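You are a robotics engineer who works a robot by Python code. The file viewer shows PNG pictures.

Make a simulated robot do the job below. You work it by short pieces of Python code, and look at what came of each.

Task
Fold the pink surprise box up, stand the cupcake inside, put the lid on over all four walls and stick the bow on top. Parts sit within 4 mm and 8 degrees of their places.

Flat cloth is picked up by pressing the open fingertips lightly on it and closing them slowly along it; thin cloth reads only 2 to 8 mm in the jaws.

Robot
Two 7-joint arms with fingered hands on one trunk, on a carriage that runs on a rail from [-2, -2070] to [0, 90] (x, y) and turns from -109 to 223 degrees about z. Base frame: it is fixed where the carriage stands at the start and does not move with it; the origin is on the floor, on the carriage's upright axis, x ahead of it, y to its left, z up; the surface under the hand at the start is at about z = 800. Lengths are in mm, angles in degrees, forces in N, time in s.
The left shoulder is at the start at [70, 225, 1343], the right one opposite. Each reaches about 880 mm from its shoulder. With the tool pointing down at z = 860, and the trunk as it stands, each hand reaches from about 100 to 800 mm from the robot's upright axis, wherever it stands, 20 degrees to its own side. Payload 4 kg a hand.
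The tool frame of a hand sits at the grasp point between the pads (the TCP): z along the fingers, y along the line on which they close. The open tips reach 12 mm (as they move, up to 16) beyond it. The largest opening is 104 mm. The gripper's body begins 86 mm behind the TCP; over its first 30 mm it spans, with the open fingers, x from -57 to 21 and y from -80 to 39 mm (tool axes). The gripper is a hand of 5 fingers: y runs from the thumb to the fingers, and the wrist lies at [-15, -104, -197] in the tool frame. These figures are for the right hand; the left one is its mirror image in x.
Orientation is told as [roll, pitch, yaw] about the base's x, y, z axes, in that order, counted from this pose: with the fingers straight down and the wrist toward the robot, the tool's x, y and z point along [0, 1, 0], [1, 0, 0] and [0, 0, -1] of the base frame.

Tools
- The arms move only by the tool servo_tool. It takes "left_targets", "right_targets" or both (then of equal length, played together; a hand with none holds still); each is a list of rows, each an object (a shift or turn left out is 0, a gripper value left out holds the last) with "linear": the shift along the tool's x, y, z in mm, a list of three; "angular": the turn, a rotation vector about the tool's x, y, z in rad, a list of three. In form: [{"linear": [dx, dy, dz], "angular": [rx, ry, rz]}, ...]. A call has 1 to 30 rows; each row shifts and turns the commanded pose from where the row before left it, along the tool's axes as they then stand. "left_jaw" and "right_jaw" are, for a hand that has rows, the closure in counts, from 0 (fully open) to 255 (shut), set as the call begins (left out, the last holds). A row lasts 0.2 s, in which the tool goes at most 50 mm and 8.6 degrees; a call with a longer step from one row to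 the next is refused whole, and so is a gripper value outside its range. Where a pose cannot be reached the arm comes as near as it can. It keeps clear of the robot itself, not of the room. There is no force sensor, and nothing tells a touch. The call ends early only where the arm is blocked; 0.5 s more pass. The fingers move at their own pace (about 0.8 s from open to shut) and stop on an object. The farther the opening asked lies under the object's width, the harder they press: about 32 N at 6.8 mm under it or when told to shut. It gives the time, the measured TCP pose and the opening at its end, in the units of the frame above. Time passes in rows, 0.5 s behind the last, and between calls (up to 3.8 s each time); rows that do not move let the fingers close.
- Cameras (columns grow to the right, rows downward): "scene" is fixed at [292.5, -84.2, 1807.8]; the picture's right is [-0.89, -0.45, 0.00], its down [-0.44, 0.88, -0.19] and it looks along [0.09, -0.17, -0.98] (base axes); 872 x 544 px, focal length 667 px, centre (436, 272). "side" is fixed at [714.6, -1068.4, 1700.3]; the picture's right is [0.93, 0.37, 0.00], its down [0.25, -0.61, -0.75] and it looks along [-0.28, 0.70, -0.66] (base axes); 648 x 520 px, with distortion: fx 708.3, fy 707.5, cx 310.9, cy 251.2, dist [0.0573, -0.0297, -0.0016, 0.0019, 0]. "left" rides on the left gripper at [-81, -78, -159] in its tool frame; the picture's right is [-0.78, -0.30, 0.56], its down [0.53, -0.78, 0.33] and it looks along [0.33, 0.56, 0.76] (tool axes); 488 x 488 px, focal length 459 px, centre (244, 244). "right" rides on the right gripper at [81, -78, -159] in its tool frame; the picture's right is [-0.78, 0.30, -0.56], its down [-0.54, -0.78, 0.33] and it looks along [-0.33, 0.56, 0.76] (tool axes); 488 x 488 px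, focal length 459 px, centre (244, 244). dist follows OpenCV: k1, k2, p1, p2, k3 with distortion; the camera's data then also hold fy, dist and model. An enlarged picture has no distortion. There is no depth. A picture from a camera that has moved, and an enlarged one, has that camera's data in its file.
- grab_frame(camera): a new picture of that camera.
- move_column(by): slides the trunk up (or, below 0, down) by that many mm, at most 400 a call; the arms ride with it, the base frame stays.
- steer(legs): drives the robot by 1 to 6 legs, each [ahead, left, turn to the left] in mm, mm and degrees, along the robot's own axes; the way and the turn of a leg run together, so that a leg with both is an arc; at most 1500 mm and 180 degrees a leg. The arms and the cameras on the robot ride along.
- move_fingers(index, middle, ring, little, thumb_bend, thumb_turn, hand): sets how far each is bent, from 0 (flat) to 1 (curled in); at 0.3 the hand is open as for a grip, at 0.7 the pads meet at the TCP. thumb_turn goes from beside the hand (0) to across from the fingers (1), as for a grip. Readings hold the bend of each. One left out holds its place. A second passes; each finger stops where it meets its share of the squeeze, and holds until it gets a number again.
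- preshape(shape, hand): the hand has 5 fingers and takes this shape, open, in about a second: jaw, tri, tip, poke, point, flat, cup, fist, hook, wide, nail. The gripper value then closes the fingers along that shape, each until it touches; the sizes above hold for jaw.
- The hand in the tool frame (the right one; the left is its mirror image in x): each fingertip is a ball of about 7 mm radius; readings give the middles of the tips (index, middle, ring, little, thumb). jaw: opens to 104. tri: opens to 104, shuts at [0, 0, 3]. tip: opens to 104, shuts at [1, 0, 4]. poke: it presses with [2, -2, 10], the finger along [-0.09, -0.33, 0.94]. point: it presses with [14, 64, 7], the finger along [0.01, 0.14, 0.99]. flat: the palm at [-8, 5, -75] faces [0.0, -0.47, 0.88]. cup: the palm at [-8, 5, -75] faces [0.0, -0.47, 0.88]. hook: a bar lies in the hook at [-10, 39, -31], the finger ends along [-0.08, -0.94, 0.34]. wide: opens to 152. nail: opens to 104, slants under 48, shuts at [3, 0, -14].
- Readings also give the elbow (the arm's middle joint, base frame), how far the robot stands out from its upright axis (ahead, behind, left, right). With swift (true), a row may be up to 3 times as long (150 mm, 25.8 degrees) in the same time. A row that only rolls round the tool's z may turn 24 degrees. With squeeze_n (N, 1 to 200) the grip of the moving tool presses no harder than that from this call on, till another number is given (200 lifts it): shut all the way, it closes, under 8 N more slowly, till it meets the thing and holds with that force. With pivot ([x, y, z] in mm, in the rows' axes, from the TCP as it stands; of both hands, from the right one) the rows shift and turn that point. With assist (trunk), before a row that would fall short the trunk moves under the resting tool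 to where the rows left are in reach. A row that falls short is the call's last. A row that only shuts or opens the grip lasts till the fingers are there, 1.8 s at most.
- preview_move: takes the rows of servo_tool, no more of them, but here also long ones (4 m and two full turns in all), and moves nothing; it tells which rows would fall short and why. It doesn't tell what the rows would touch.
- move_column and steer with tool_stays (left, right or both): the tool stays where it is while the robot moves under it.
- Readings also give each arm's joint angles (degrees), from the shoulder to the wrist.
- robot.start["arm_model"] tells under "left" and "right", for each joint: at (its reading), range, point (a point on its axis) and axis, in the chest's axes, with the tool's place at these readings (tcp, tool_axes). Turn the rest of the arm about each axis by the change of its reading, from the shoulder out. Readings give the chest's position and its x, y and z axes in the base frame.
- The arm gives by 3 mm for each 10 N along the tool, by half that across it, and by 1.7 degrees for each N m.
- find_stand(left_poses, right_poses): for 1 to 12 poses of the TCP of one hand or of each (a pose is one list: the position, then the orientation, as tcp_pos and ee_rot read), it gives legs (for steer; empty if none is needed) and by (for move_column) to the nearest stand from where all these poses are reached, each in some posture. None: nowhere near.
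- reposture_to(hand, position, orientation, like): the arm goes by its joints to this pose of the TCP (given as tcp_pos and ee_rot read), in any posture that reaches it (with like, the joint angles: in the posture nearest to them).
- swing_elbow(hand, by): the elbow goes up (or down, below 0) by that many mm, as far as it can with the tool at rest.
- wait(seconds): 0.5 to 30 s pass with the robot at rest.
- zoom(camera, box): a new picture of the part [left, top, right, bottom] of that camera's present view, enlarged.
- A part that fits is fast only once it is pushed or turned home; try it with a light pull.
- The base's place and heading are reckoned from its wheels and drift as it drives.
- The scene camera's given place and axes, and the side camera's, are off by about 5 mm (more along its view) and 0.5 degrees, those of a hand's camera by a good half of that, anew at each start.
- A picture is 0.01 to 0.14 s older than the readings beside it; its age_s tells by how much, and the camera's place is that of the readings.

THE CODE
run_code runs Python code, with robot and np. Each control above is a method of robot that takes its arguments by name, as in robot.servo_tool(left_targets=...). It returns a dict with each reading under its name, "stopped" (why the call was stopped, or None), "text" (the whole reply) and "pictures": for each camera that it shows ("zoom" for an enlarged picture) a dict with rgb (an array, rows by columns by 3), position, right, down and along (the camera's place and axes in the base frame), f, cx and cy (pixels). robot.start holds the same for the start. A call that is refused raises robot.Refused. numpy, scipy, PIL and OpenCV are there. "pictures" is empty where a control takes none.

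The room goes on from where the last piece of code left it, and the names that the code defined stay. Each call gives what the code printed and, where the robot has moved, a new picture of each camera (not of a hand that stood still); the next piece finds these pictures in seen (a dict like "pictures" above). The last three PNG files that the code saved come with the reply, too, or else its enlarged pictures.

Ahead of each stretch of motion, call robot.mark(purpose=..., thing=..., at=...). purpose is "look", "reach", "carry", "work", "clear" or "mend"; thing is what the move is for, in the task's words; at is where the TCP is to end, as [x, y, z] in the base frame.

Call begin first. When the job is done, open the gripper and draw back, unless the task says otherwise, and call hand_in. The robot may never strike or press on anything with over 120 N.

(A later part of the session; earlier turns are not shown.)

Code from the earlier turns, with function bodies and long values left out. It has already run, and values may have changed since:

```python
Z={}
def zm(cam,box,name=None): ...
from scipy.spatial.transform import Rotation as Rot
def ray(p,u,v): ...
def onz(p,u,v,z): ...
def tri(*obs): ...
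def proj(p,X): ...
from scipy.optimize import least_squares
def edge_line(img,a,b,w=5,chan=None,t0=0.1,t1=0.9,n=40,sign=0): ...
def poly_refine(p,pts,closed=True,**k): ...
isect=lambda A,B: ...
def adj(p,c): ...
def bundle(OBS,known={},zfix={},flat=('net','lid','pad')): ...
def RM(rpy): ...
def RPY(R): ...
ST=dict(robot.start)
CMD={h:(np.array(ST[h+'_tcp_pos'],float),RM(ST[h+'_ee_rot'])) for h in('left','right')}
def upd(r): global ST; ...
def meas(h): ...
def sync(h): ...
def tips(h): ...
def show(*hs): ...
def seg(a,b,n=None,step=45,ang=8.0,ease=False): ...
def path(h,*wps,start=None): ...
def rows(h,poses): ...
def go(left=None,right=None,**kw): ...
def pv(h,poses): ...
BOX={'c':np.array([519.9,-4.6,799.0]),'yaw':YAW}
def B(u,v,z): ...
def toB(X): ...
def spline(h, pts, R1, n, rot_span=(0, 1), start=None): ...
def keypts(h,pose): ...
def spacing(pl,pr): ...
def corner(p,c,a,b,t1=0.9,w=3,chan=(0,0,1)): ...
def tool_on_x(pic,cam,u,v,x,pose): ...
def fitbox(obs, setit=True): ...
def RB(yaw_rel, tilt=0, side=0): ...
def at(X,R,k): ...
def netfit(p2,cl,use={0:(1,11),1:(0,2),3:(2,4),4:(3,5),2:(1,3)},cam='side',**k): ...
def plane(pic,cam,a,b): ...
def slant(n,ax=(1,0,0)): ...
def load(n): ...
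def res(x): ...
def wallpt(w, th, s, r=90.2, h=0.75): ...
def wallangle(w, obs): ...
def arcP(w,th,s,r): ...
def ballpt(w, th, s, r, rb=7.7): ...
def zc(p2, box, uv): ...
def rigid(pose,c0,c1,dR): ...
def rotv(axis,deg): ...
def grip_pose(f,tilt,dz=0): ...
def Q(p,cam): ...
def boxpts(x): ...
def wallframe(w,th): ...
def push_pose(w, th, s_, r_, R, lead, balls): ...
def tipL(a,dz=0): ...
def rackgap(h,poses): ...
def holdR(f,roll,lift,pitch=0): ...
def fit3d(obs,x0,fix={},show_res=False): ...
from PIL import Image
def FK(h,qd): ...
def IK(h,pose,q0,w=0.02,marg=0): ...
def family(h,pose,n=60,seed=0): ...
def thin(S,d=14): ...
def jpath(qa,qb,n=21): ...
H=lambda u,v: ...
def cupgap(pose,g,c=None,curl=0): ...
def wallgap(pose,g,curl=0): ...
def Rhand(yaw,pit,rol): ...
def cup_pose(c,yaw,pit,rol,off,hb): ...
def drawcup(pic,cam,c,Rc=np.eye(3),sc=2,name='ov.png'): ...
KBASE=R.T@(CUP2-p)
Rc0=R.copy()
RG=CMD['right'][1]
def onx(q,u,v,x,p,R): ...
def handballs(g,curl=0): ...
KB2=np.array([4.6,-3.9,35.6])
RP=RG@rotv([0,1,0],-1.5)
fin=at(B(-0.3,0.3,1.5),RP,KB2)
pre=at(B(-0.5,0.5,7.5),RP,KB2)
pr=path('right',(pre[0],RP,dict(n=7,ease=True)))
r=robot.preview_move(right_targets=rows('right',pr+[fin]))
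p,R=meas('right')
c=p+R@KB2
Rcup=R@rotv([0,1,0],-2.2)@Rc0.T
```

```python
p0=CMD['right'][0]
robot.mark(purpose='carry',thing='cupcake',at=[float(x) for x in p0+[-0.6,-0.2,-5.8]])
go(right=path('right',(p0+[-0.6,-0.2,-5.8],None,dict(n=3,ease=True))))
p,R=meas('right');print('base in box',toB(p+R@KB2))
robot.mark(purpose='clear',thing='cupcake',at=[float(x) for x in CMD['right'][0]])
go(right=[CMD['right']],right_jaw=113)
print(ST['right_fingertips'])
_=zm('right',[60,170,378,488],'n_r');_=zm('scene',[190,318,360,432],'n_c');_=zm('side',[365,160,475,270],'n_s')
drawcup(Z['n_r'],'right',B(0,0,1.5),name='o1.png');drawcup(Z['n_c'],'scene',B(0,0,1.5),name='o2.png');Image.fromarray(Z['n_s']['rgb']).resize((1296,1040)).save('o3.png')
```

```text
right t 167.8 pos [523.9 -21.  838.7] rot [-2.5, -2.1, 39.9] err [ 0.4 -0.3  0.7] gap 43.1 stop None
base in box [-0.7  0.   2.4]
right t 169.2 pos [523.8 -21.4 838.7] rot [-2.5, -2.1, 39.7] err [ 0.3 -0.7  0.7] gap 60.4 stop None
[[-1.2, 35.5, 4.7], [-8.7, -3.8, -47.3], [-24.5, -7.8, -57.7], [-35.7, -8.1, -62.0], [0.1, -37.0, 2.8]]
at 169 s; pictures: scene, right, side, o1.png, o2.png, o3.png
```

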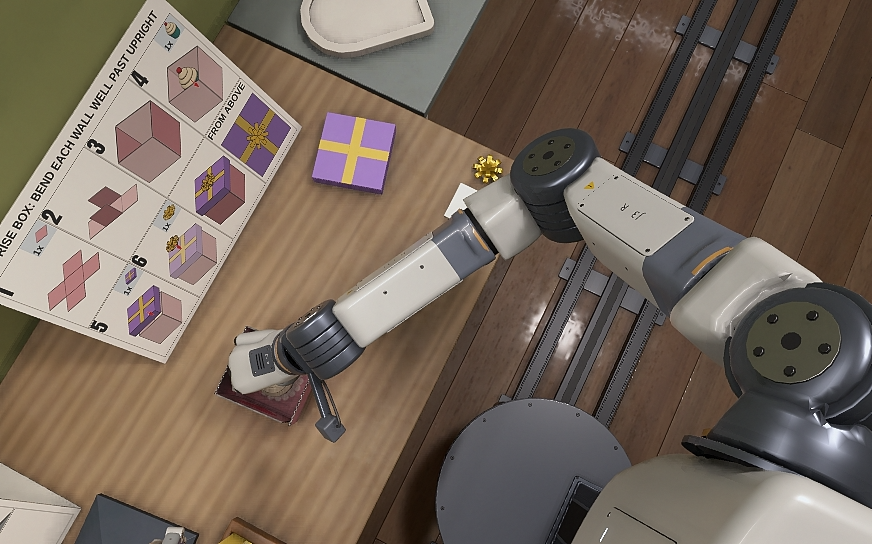

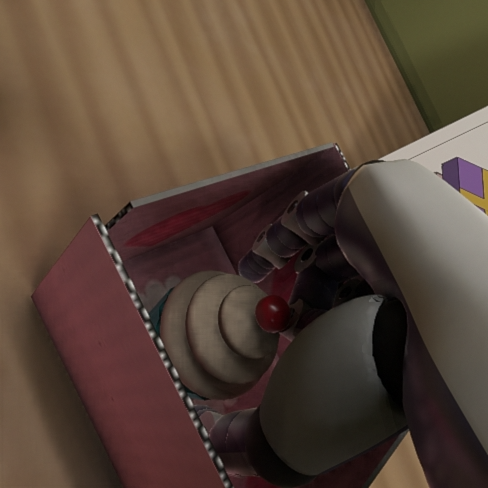

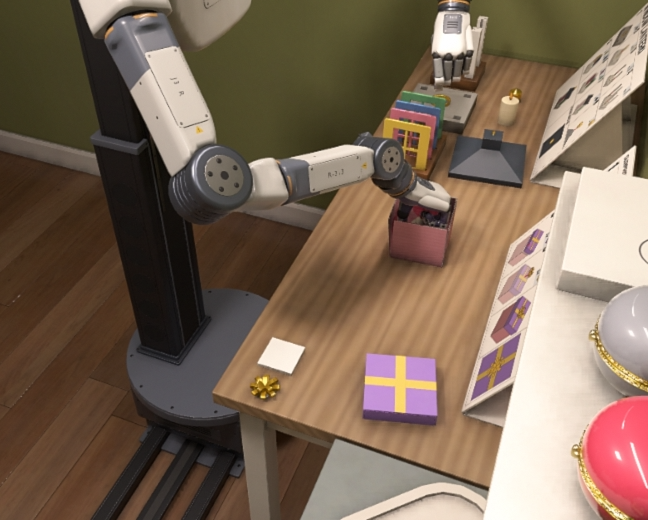

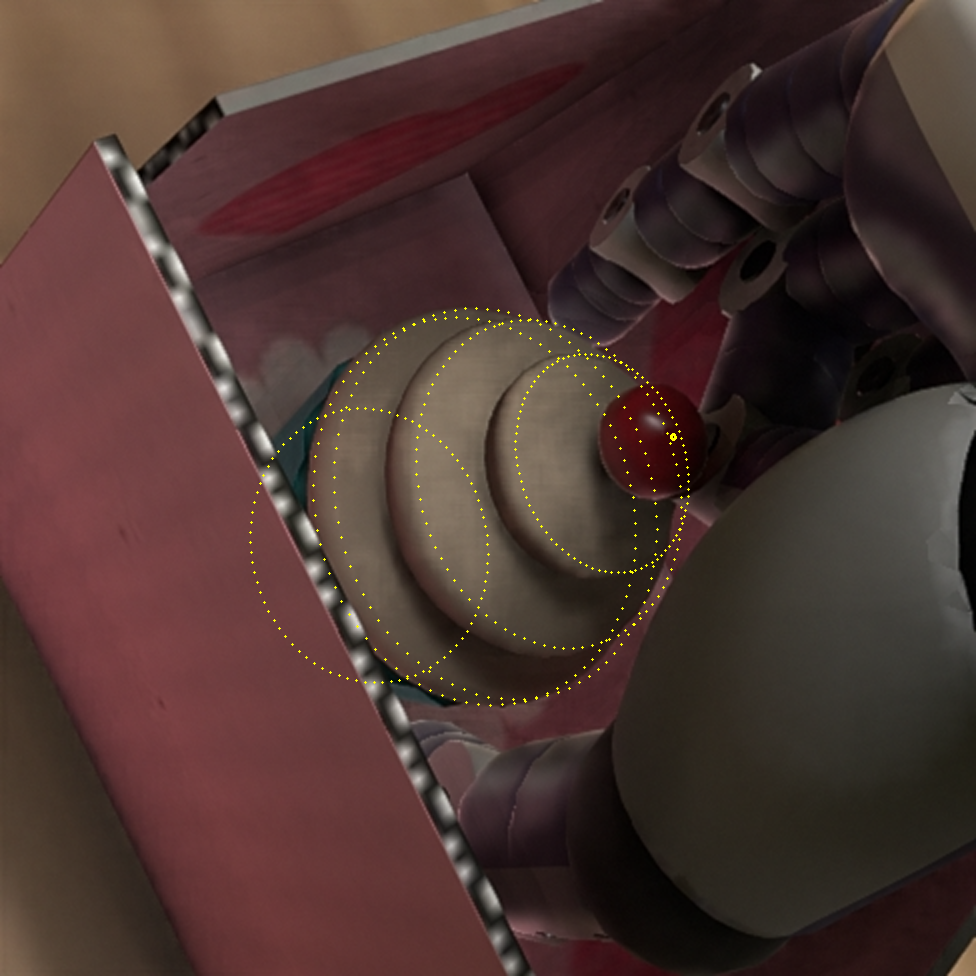

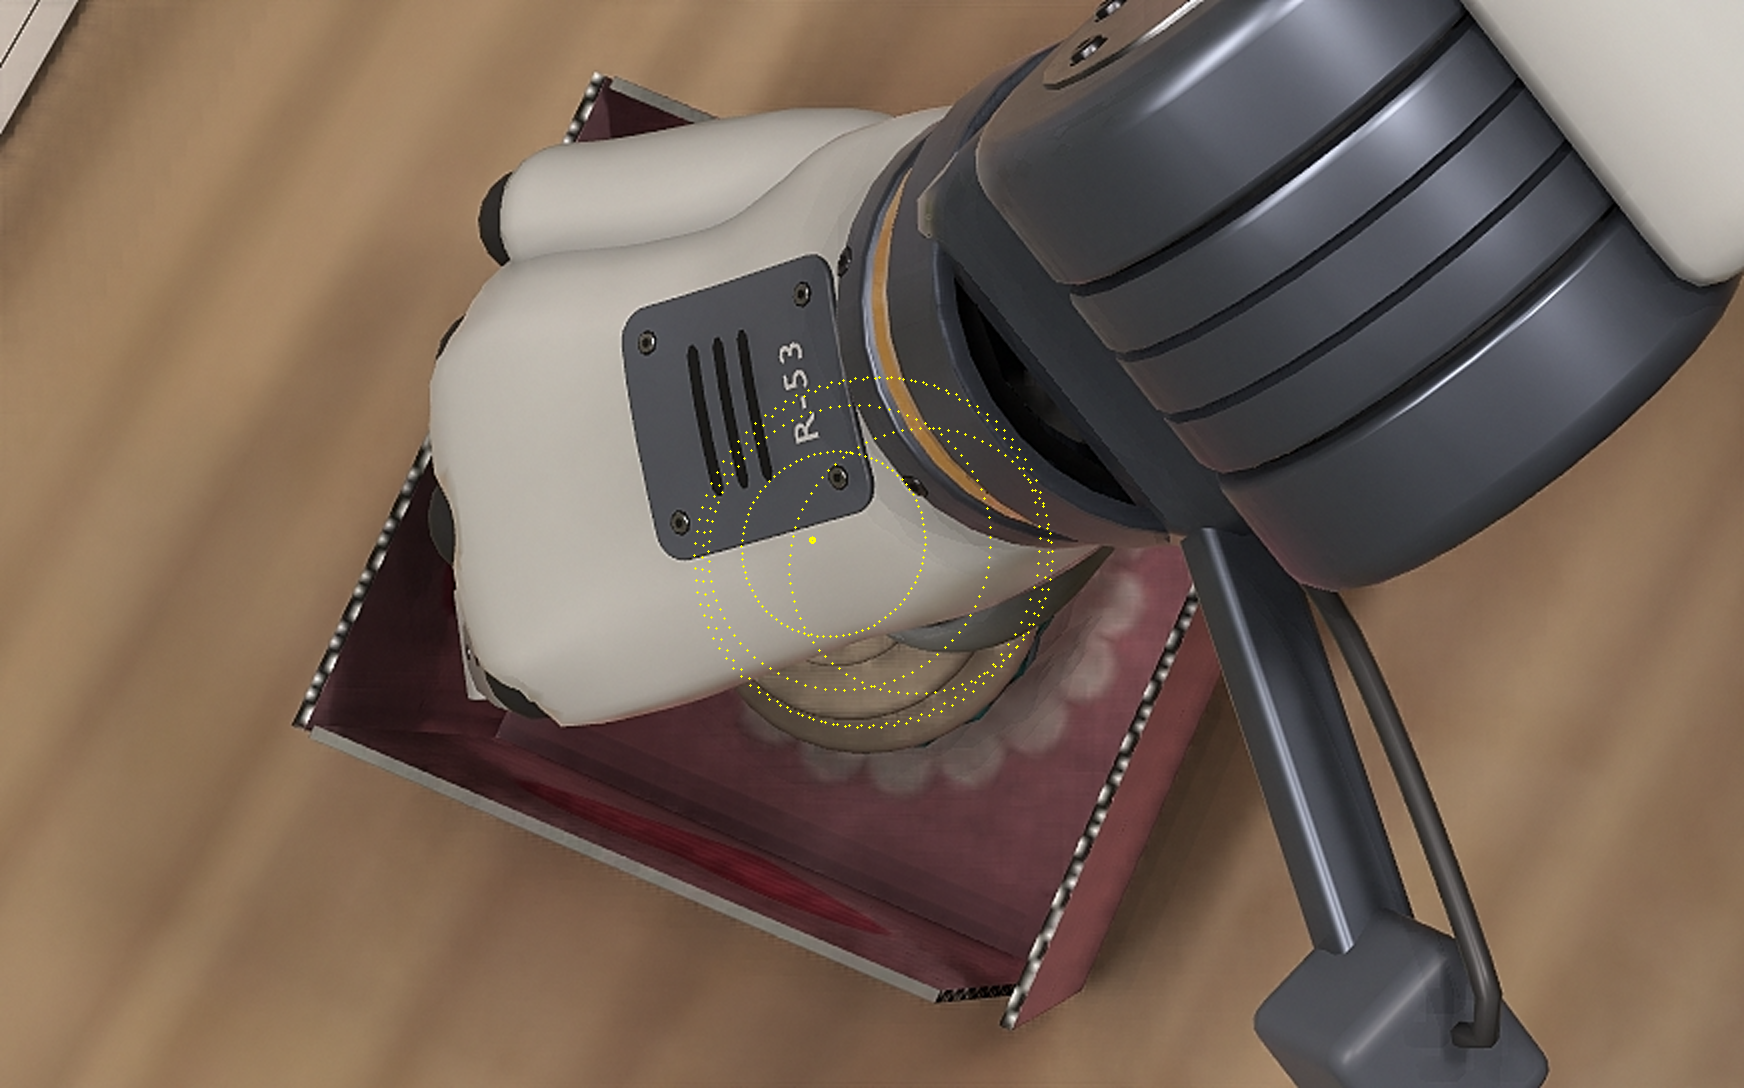

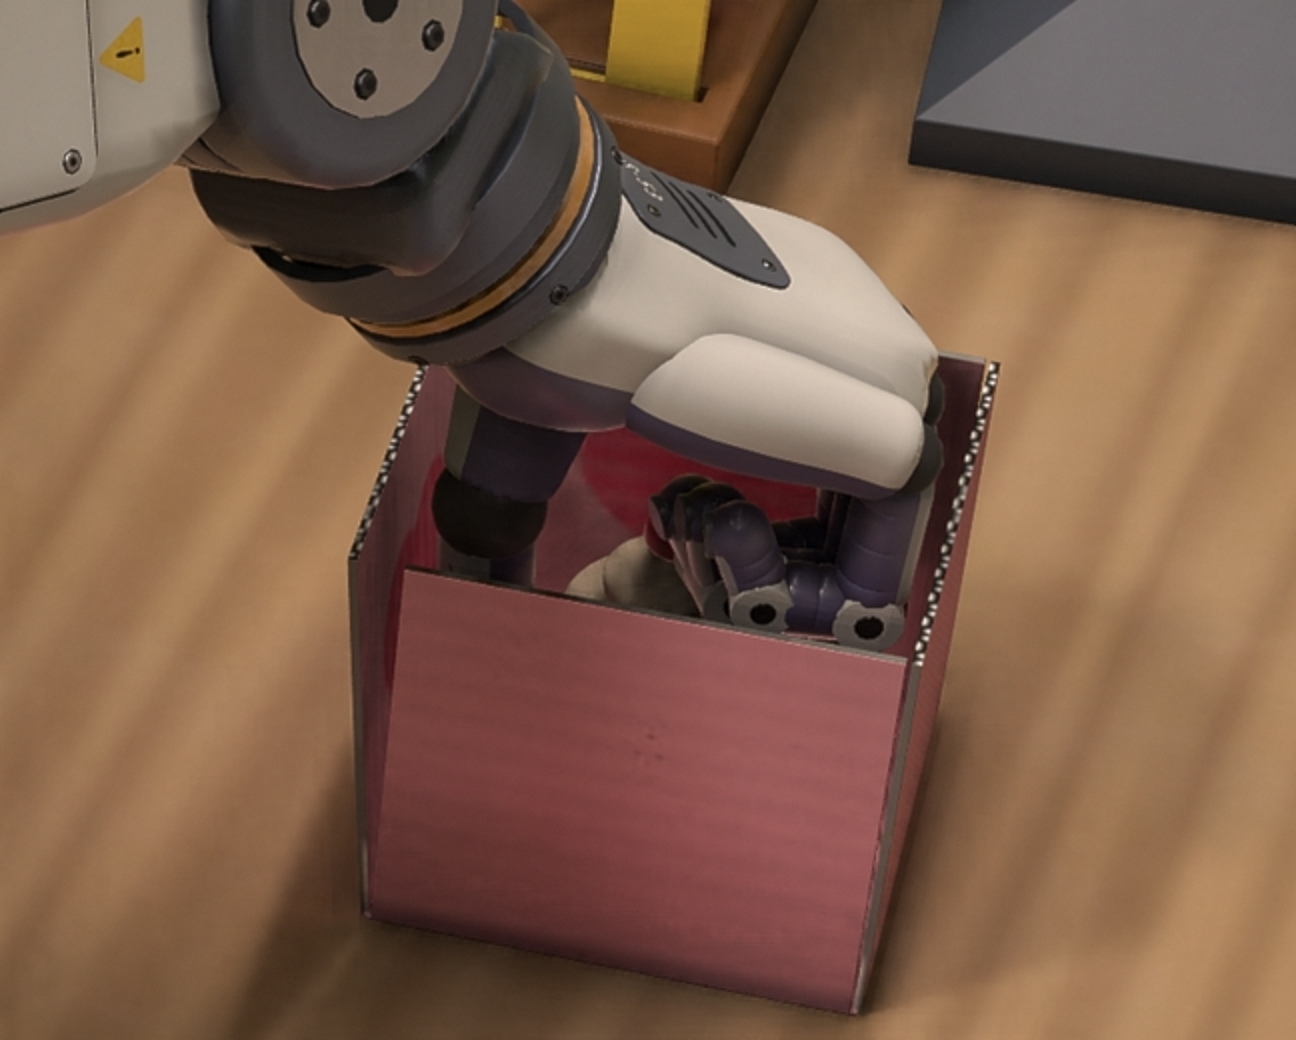

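```python
_=zm('scene',[240,365,310,409],'n_c2');Image.fromarray(Z['n_c2']['rgb']).resize((1744,1088)).save('o2.png')
_=zm('right',[135,255,305,425],'n_r2');im=Z['n_r2']['rgb'].astype(float);Image.fromarray(np.clip(255*(im/160)**0.8,0,255).astype('uint8')).resize((976,976)).save('o1.png')
_=zm('left',[170,20,370,220],'n_l');Image.fromarray(Z['n_l']['rgb']).resize((976,976)).save('o3.png')
```

```text
at 169 s; pictures: o2.png, o1.png, o3.png
```

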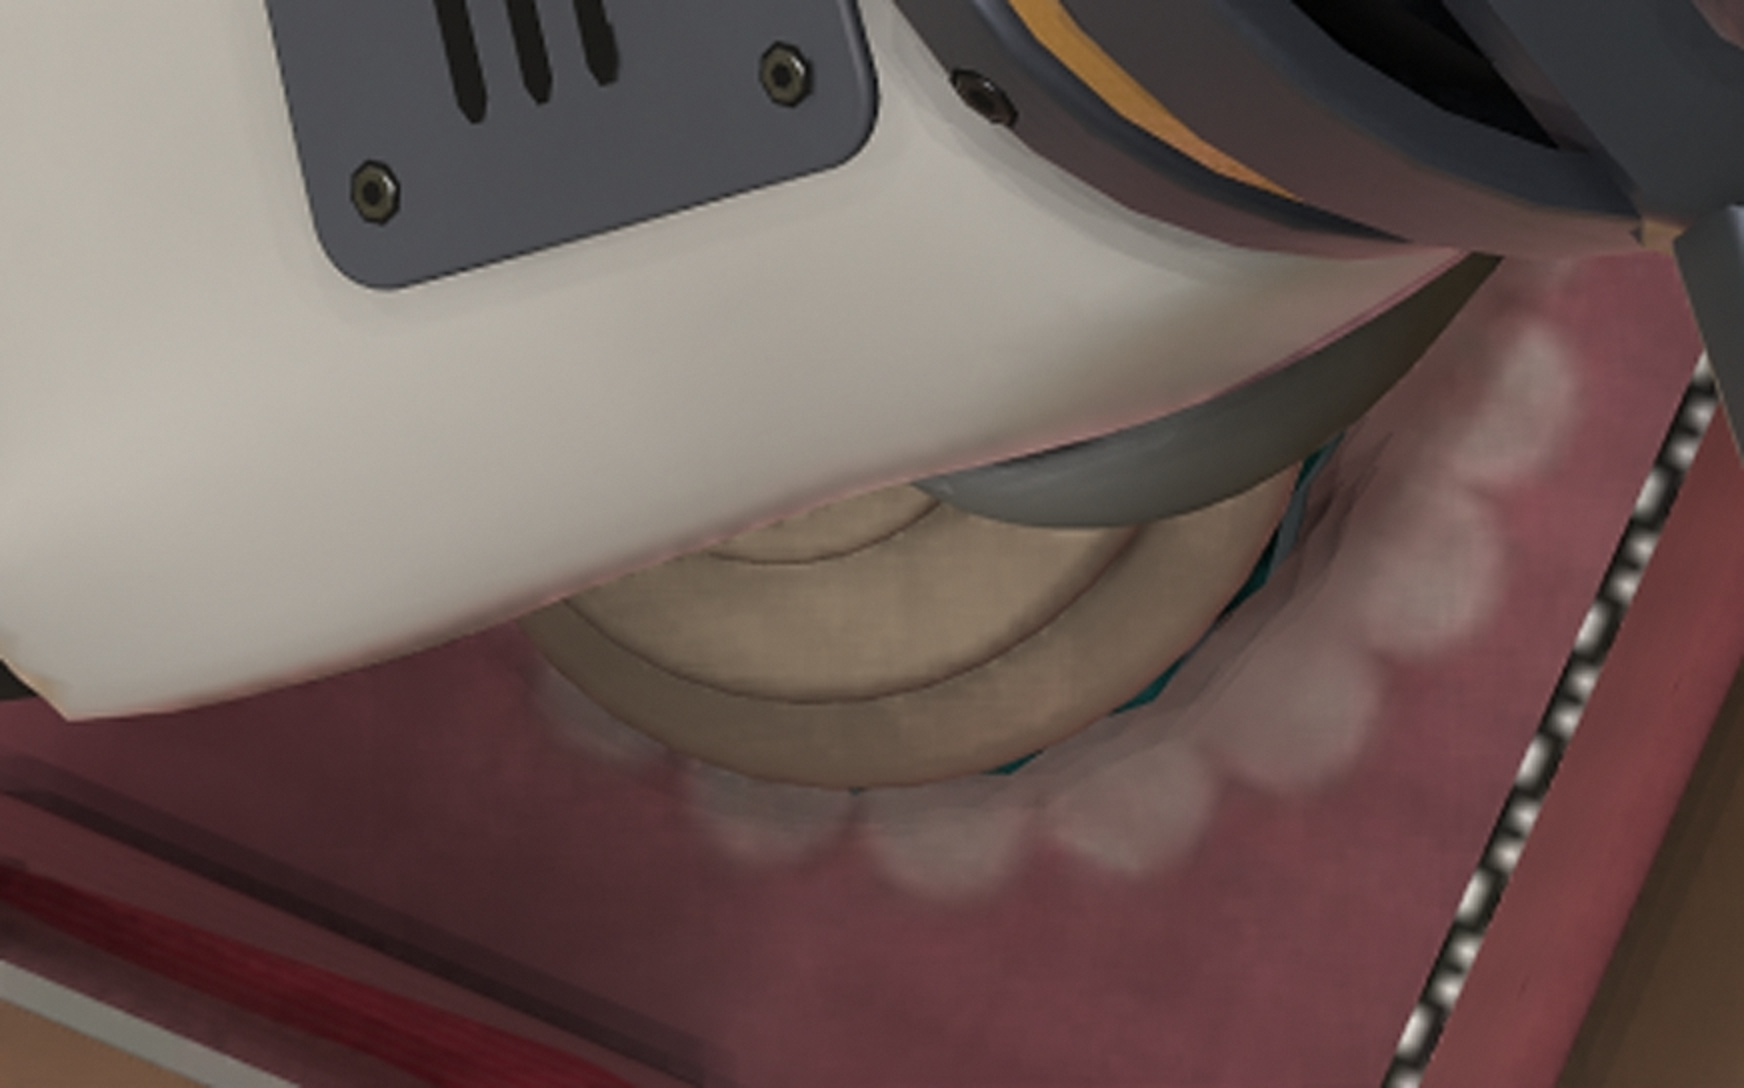

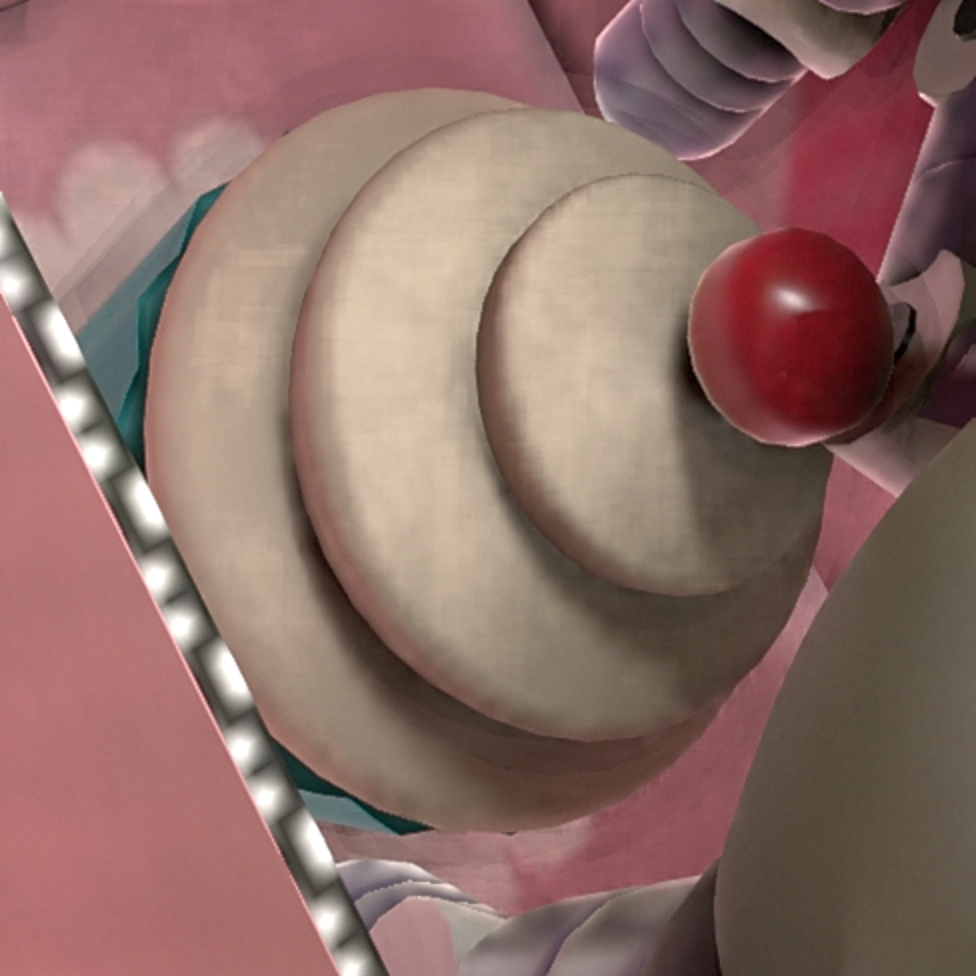

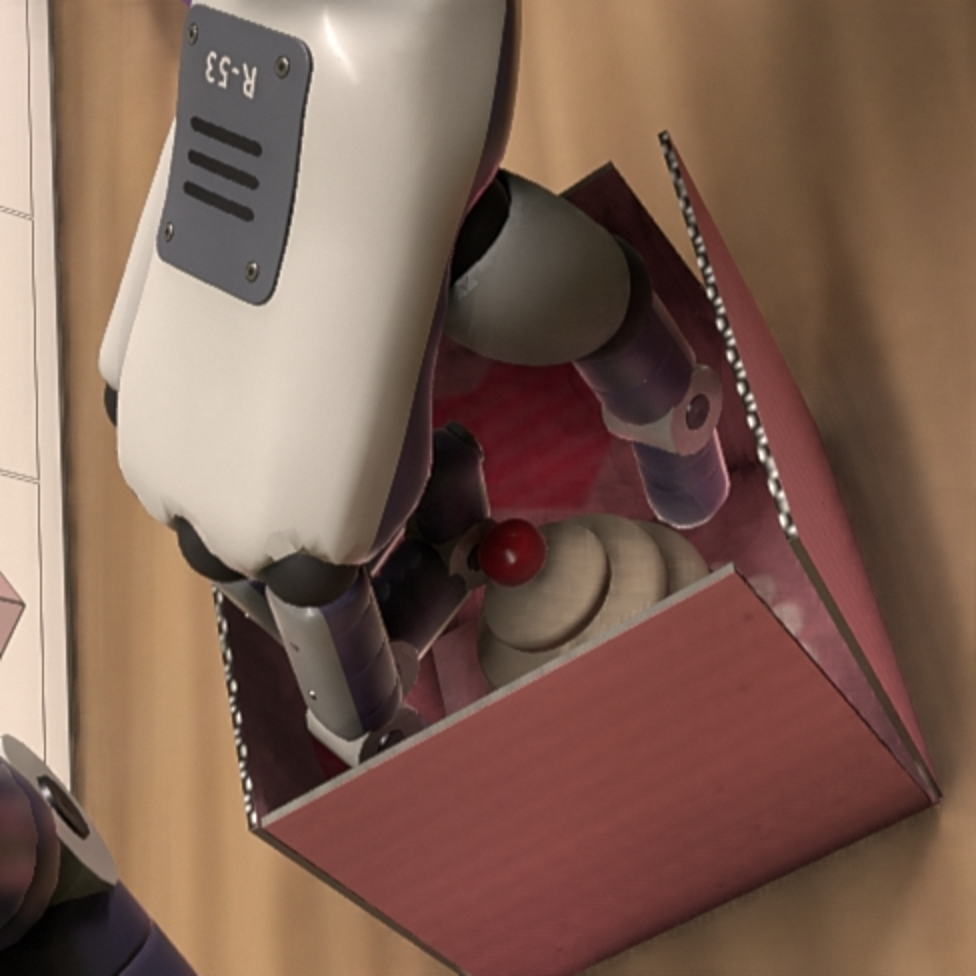

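```python
tt=np.linspace(0,2*np.pi,720)
def ringdist(q,uv,c,Rc,Rr,z):
    o,d=ray(q,*uv);d=d/np.linalg.norm(d);X=c+np.c_[Rr*np.cos(tt),Rr*np.sin(tt),z+0*tt]@Rc.T-o
    # signed: positive outside the ring
    dist=np.linalg.norm(np.cross(X,d),axis=1).min()
    n=Rc[:,2];t=((c+n*z-o)@n)/(d@n);return dist*(1 if np.linalg.norm(o+d*t-c-n*z)>Rr else -1)
def ptdist(q,uv,X): return (proj(q,X)-uv)*np.linalg.norm(X-q['position'])/q['f']
h2=lambda L:[((u+.5)/2-.5,(v+.5)/2-.5) for u,v in L]
CALOBS=[(Q(Z['cup_r2'],'right'),[h2([(470,157),(380,176),(300,227),(240,305),(213,400),(216,500),(255,600),(330,700),(430,763),(540,785),(640,768),(740,705),(790,622)]),
 h2([(545,165),(470,177),(390,230),(345,305),(327,400),(337,480),(390,580),(480,657),(600,690),(700,668),(790,600),(826,470)]),
 h2([(630,211),(560,224),(500,280),(476,370),(500,460),(570,533),(665,558),(760,520),(808,430)])],h2([(730,329)])[0]),
 (Q(Z['cup_c2'],'scene'),[[(236,280),(285,395),(410,444),(530,395),(579,280),(530,160),(410,111),(285,165)],[(258,260),(300,358),(400,398),(500,357),(540,260),(498,163),(300,163)],[(301,243),(328,305),(392,332),(456,305),(483,243),(456,180),(328,180)]],(382,222)),
 (Q(Z['cup_s2'],'side'),[[(191,250),(454,262),(322,360)],[(217,208),(433,218),(322,301)],[(259,176),(398,182),(326,235)]],(332,133))]
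def cupres(obs,c,Rc,sh,offs=None):
    r=[]
    for k,(q,tiers,chr_) in enumerate(obs):
        cc_=c if offs is None else c+offs[k]
        for i,L_ in enumerate(tiers):
            for uv in L_: r.append(ringdist(q,uv,cc_,Rc,sh[3*i]-sh[3*i+2],sh[3*i+1])-sh[3*i+2])
        if chr_ is not None: r+=list(ptdist(q,chr_,cc_+Rc[:,2]*sh[9]))
    return np.array(r)
sh0=np.array([26,35,4.5,21,46,4.5,13.5,56,4.5,68.6])
s=least_squares(lambda x:np.r_[cupres(CALOBS,np.array([499.7,-250.5,800.4]),np.eye(3),x[:10],[np.r_[x[10:12],0],np.r_[x[12:14],0],np.r_[x[14:16],0]]),(x[:10]-sh0)*0.03,(x[9]-68.6)*3],np.r_[sh0,np.zeros(6)],diff_step=1e-3,x_scale=1)
SH=s.x[:10];print(s.x.round(1),np.abs(s.fun).max().round(2))
NOW=[(Q(Z['n_r2'],'right'),[h2([(440,87),(350,102),(270,145),(200,225),(160,320),(146,420),(290,752),(380,805),(500,831),(600,810),(690,752)]),
 h2([(540,108),(460,120),(380,168),(320,260),(291,380),(300,480),(350,595),(450,698),(590,741),(690,720),(780,635),(820,520)]),h2([(635,175),(560,198),(500,265),(477,360),(500,480),(580,565),(700,596)])],h2([(791,336)])[0]),
 (Q(Z['n_c2'],'scene'),[h2([(520,625),(600,703),(720,768),(860,790),(1000,765),(1120,705),(1220,615),(1295,480)]),h2([(565,600),(680,675),(825,703),(960,675),(1060,612),(1138,528)]),h2([(705,552),(790,564),(870,547),(938,505)])],None),
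 (Q(Z['n_l'],'left'),[[],[],[]],h2([(512,552)])[0])]
def cupfit(obs,tilt=True):
    def f(x):
        Rc=rotv([0,0,1],BOX['yaw'])@Rot.from_rotvec(np.radians([-x[3],x[2],0])).as_matrix()
        lift=20*np.radians(np.hypot(x[2],x[3]))
        return np.r_[cupres(obs,B(x[0],x[1],1.5+lift),Rc,SH),x[2:4]*(0.01 if tilt else 10)]
    s=least_squares(f,[.1,.1,.1,.1],diff_step=None,jac='3-point');return s.x.round(1),np.std(s.fun).round(2)
for nm_,o in (('all',NOW),('right',NOW[:1]),('scene',NOW[1:2])): print(nm_,cupfit(o),cupfit(o,False))
print('cherry',toB(tri((NOW[0][0],*NOW[0][2]),(NOW[2][0],*NOW[2][2]))[0]))
```

```text
[25.9 35.4  7.3 21.1 46.1  5.8 13.5 56.2  5.3 68.6  0.7 -1.7 -0.2  0.  -0.1 -0.1] 0.42
all (array([-2.4,  2. , -1.5, -0.3]), np.float64(0.88)) (array([-3.4,  1.8,  0. , -0. ]), np.float64(0.89))
right (array([-2.9,  0.9, -0.4, -0.1]), np.float64(0.16)) (array([-3.2,  0.9, -0. , -0. ]), np.float64(0.17))
scene (array([-3.1,  3.1,  0.1,  0.5]), np.float64(0.05)) (array([-2.9,  3.5, -0. ,  0. ]), np.float64(0.07))
cherry [-2.   0.8 68.5]
at 169 s; pictures: none, as the robot has not moved
```

```python
q=Q(Z['n_r'],'right')
print('right cam: floor corner',toB(onz(q,467/2,175/2,801.9)).round(1),'expect (49.35,49.35)')
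print(' left wall near end',toB(onz(q,220/2,105/2,891.3)).round(1),'expect (-48.4,50.1)',' near wall left end',toB(onz(q,106/2,140/2,890.9)).round(1),'expect (-59.1,50)')
q=Q(Z['n_c'],'scene')
print('scene: floor corner',toB(onz(q,496/2,738/2,801.9)).round(1),[toB(onz(q,u/2,v/2,891.3)).round(1) for u,v in ((598,75),(299,725),(936,997),(1007,1028))])
q=Q(Z['b1'],'scene')
print([toB(onz(q,u/2,v/2,891.3)).round(1) for u,v in ((611,86),(1227,340),(313,734),(936,997))],[toB(onz(q,u/2,v/2,800.9)).round(1) for u,v in ((1345,383),(1082,990))])
p,R=meas('right')
cN=B(-3.1,3.0,1.5+33);print('axis in tool',R.T@(cN-p),toB(p))
for dth,tl,sh_ in ((0,0,(3,-2.7)),(3,-1,(3,-2.7)),(3,-2,(3,-2.7)),(6,-2,(3,-2.7)),(0,-2,(3,-2.7))):
    R2=rotv([0,0,1],dth)@R@rotv([0,1,0],tl);po=at(B(-3.1+sh_[0],3+sh_[1],34.5),R2,R.T@(cN-p));print(dth,tl,wallgap(po,47,1),wallgap(po,56,0))
print(wallgap((p,R),58,0))
```

```text
right cam: floor corner [49.8 46.4  1.5] expect (49.35,49.35)
 left wall near end [-48.5  47.6  90.9] expect (-48.4,50.1)  near wall left end [-59.   47.7  90.5] expect (-59.1,50)
scene: floor corner [49.7 49.5  1.5] [array([ 51.2, -49.9,  90.9]), array([51.2, 49.7, 90.9]), array([-48. ,  50.3,  90.9]), array([-59. ,  50.4,  90.9])]
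[array([ 48.8, -49.1,  90.9]), array([-48.6, -48.9,  90.9]), array([48.9, 50.1, 90.9]), array([-48. ,  50.3,  90.9])] [array([-50.3, -49.8,   0.5]), array([-50.2,  50.5,   0.5])]
axis in tool [ 7.2 -2.6  3.4] [ 3.  -1.3 38.3]
0 0 {'far': 4.6, 'near': 13.3, 'left': 18.9, 'right': 2.0} {'far': -0.8, 'near': 11.9, 'left': 17.8, 'right': 1.5}
3 -1 {'far': 4.5, 'near': 14.1, 'left': 16.7, 'right': 4.0} {'far': -1.0, 'near': 12.8, 'left': 15.4, 'right': 3.3}
3 -2 {'far': 5.1, 'near': 13.4, 'left': 15.9, 'right': 5.1} {'far': -0.5, 'near': 12.1, 'left': 14.9, 'right': 4.1}
6 -2 {'far': 4.5, 'near': 14.8, 'left': 14.6, 'right': 6.0} {'far': -0.9, 'near': 13.6, 'left': 13.2, 'right': 5.2}
0 -2 {'far': 5.8, 'near': 12.1, 'left': 17.3, 'right': 4.2} {'far': 0.0, 'near': 10.7, 'left': 16.5, 'right': 3.1}
{'far': 2.2, 'near': 8.7, 'left': 14.8, 'right': 4.2}
at 169 s; pictures: none, as the robot has not moved
```

```python
robot.mark(purpose='mend',thing='cupcake',at=[float(x) for x in CMD['right'][0]+[3.2,-3,0]])
go(right=[CMD['right']],right_jaw=255,squeeze_n=6)
print(ST['right_fingertips'])
_=zm('scene',[240,365,310,409],'p_c2');Image.fromarray(Z['p_c2']['rgb']).resize((1744,1088)).save('o2.png')
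_=zm('right',[135,255,305,425],'p_r2');im=Z['p_r2']['rgb'].astype(float);Image.fromarray(np.clip(255*(im/160)**0.8,0,255).astype('uint8')).resize((976,976)).save('o1.png')
```

```text
right t 170.5 pos [523.8 -21.4 838.5] rot [-2.5, -2.1, 39.7] err [ 0.3 -0.7  0.5] gap 43.9 stop None
[[-0.9, 28.7, 4.3], [-7.8, -4.0, -52.4], [-23.5, -7.3, -60.1], [-35.4, -7.3, -65.4], [0.2, -31.3, 2.5]]
at 171 s; pictures: scene, right, side, o2.png, o1.png
```

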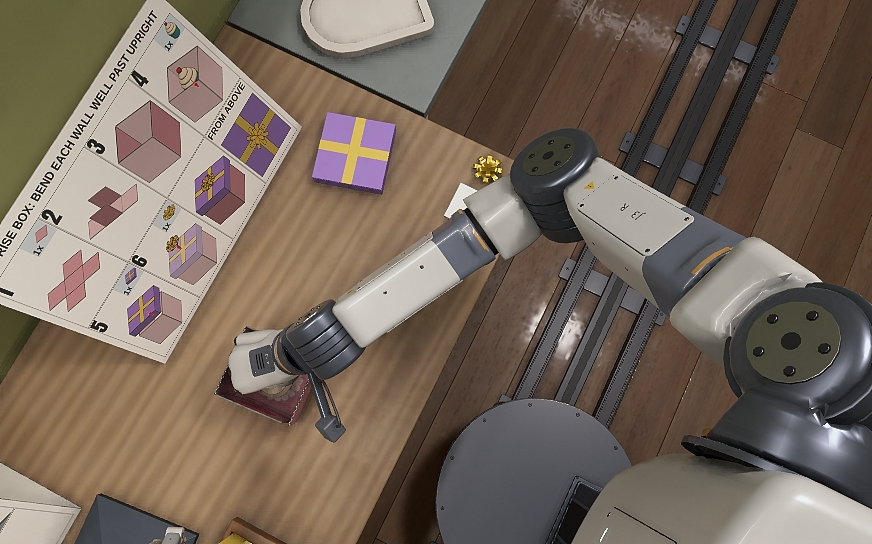

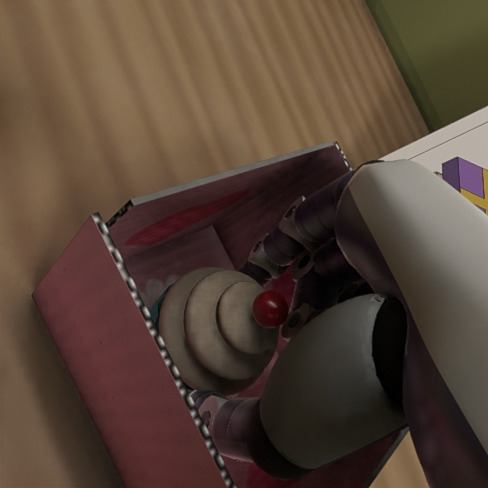

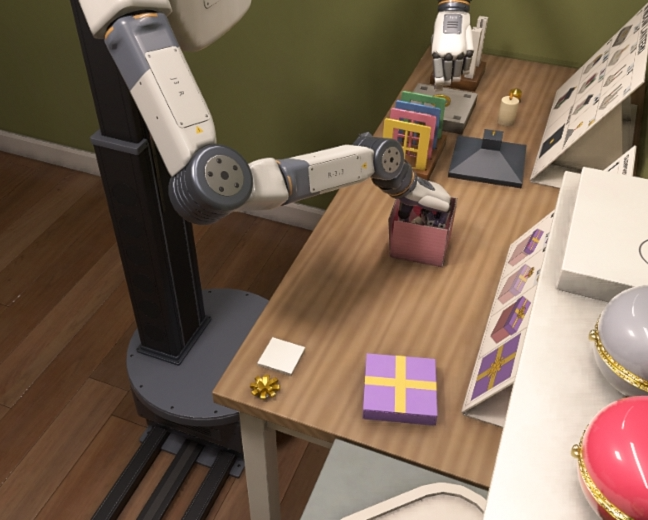

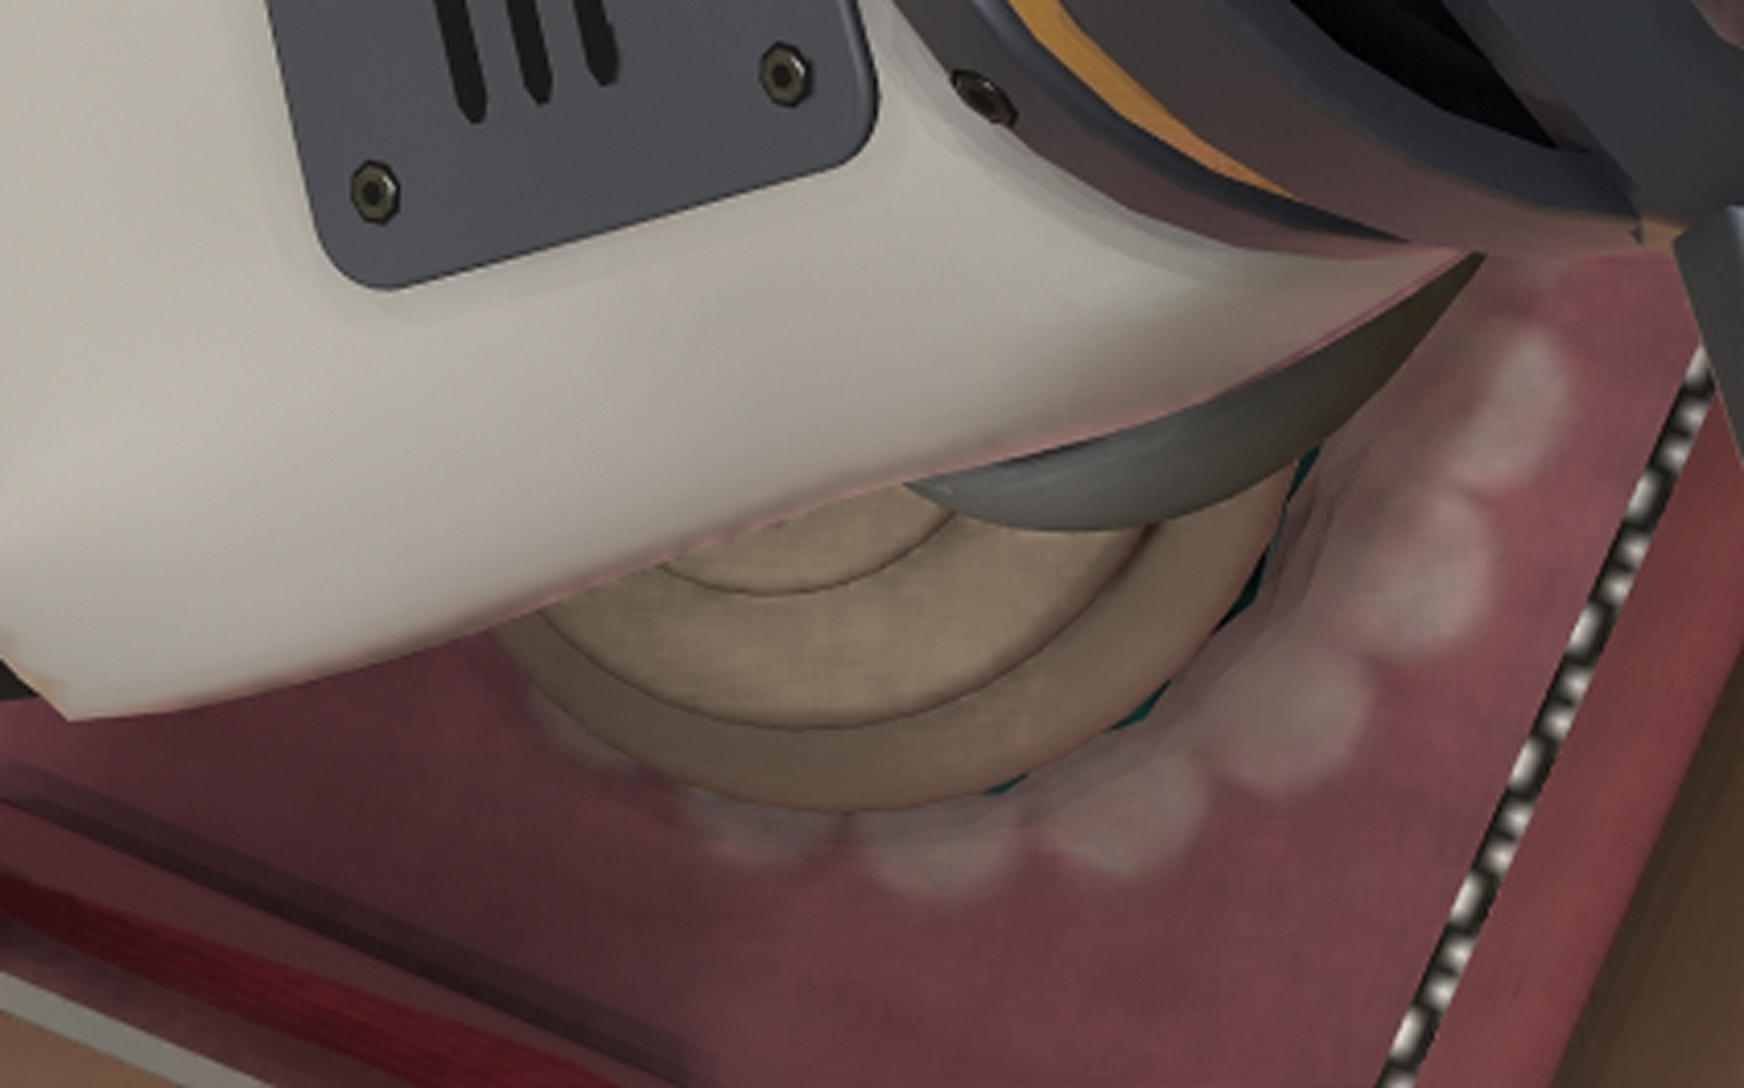

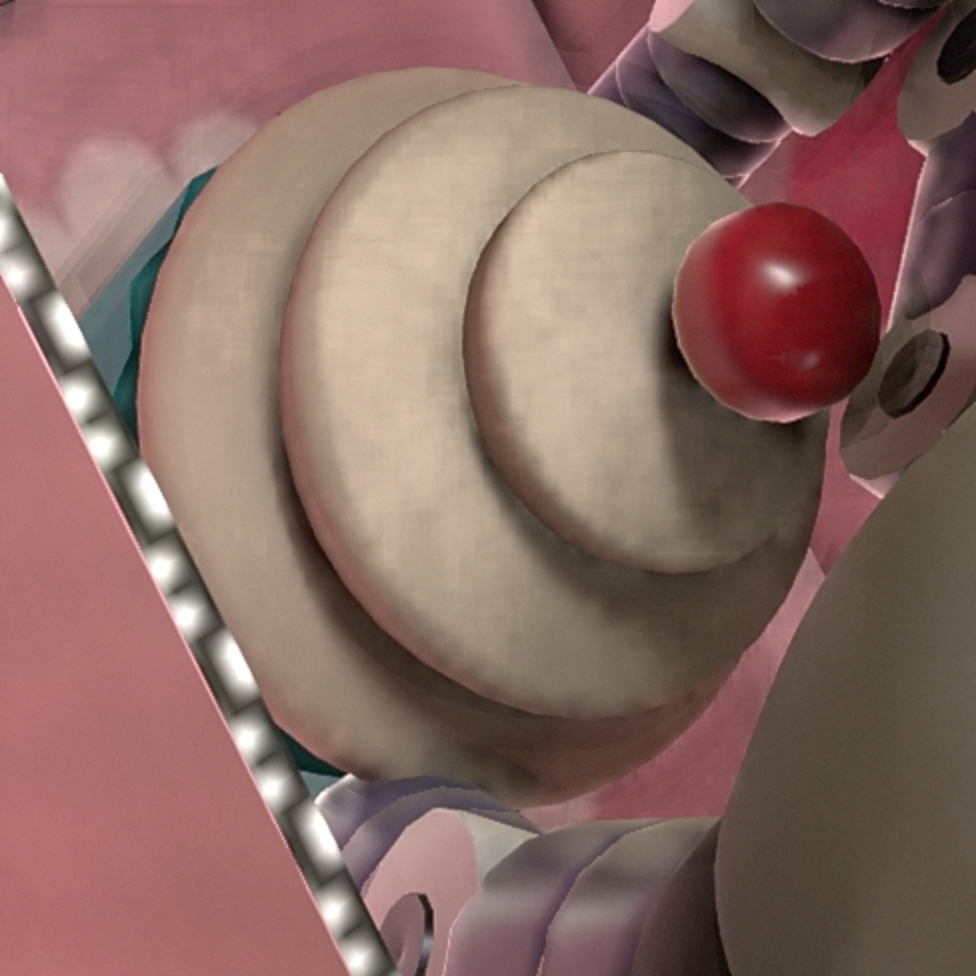

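```python
qq=Q(Z['p_c2'],'scene')
o=[(qq,[h2([(490,630),(580,720),(700,785),(850,812),(990,788),(1110,728),(1210,635),(1285,495)]),h2([(540,608),(660,695),(810,729),(960,697),(1070,625),(1158,523)]),h2([(655,565),(770,595),(870,572),(955,512)])],None)]
print(cupfit(o),cupfit(o,False))
dbox=toB(onz(qq,(950-6)/2,(850+5)/2,801.9))-toB(onz(qq,950/2,850/2,801.9));print('box moved',dbox)
cu=cupfit(o,False)[0][:2];tgt=np.array([0.0,0.3])+dbox[:2];d=tgt-cu;print('shift',d)
p,R=meas('right');KP_=R.T@(B(cu[0],cu[1],34.5)-p)
pc_,Rc_=CMD['right']
R2=Rc_@rotv([0,1,0],-1)@rotv([1,0,0],-1.2)
piv=pc_+Rc_@KP_;dW=B(d[0],d[1],0)-B(0,0,0)
e=at(piv+dW,R2,KP_);print(wallgap(e,47,1),wallgap(e,56,0))
m1=at(piv+dW*0.15+[0,0,2.6],Rc_,KP_);m2=at(piv+dW+[0,0,2.6],R2,KP_)
robot.mark(purpose='mend',thing='cupcake',at=[float(x) for x in e[0]])
go(right=path('right',(m1[0],m1[1],dict(n=1)),(m2[0],m2[1],dict(n=2)),(e[0]+[0,0,0.3],e[1],dict(n=2))))
_=zm('scene',[240,365,310,409],'p_c3');Image.fromarray(Z['p_c3']['rgb']).resize((1744,1088)).save('o2.png')
_=zm('side',[365,160,475,270],'p_s');Image.fromarray(Z['p_s']['rgb']).resize((1296,1040)).save('o3.png')
```

```text
(array([-1.9,  4.2, -1.6,  1. ]), np.float64(0.13)) (array([-3.1,  5. , -0. ,  0. ]), np.float64(0.23))
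box moved [0.2 0.4 0. ]
shift [ 3.3 -4.3]
{'far': 6.0, 'near': 11.4, 'left': 19.6, 'right': 1.4} {'far': 0.1, 'near': 10.2, 'left': 18.6, 'right': 0.9}
right t 171.9 pos [525.8 -24.9 838.7] rot [-3.3, -3.3, 40.0] err [-1.3 -0.2  0.2] gap 43.4 stop None
at 172 s; pictures: scene, right, side, o2.png, o3.png
```

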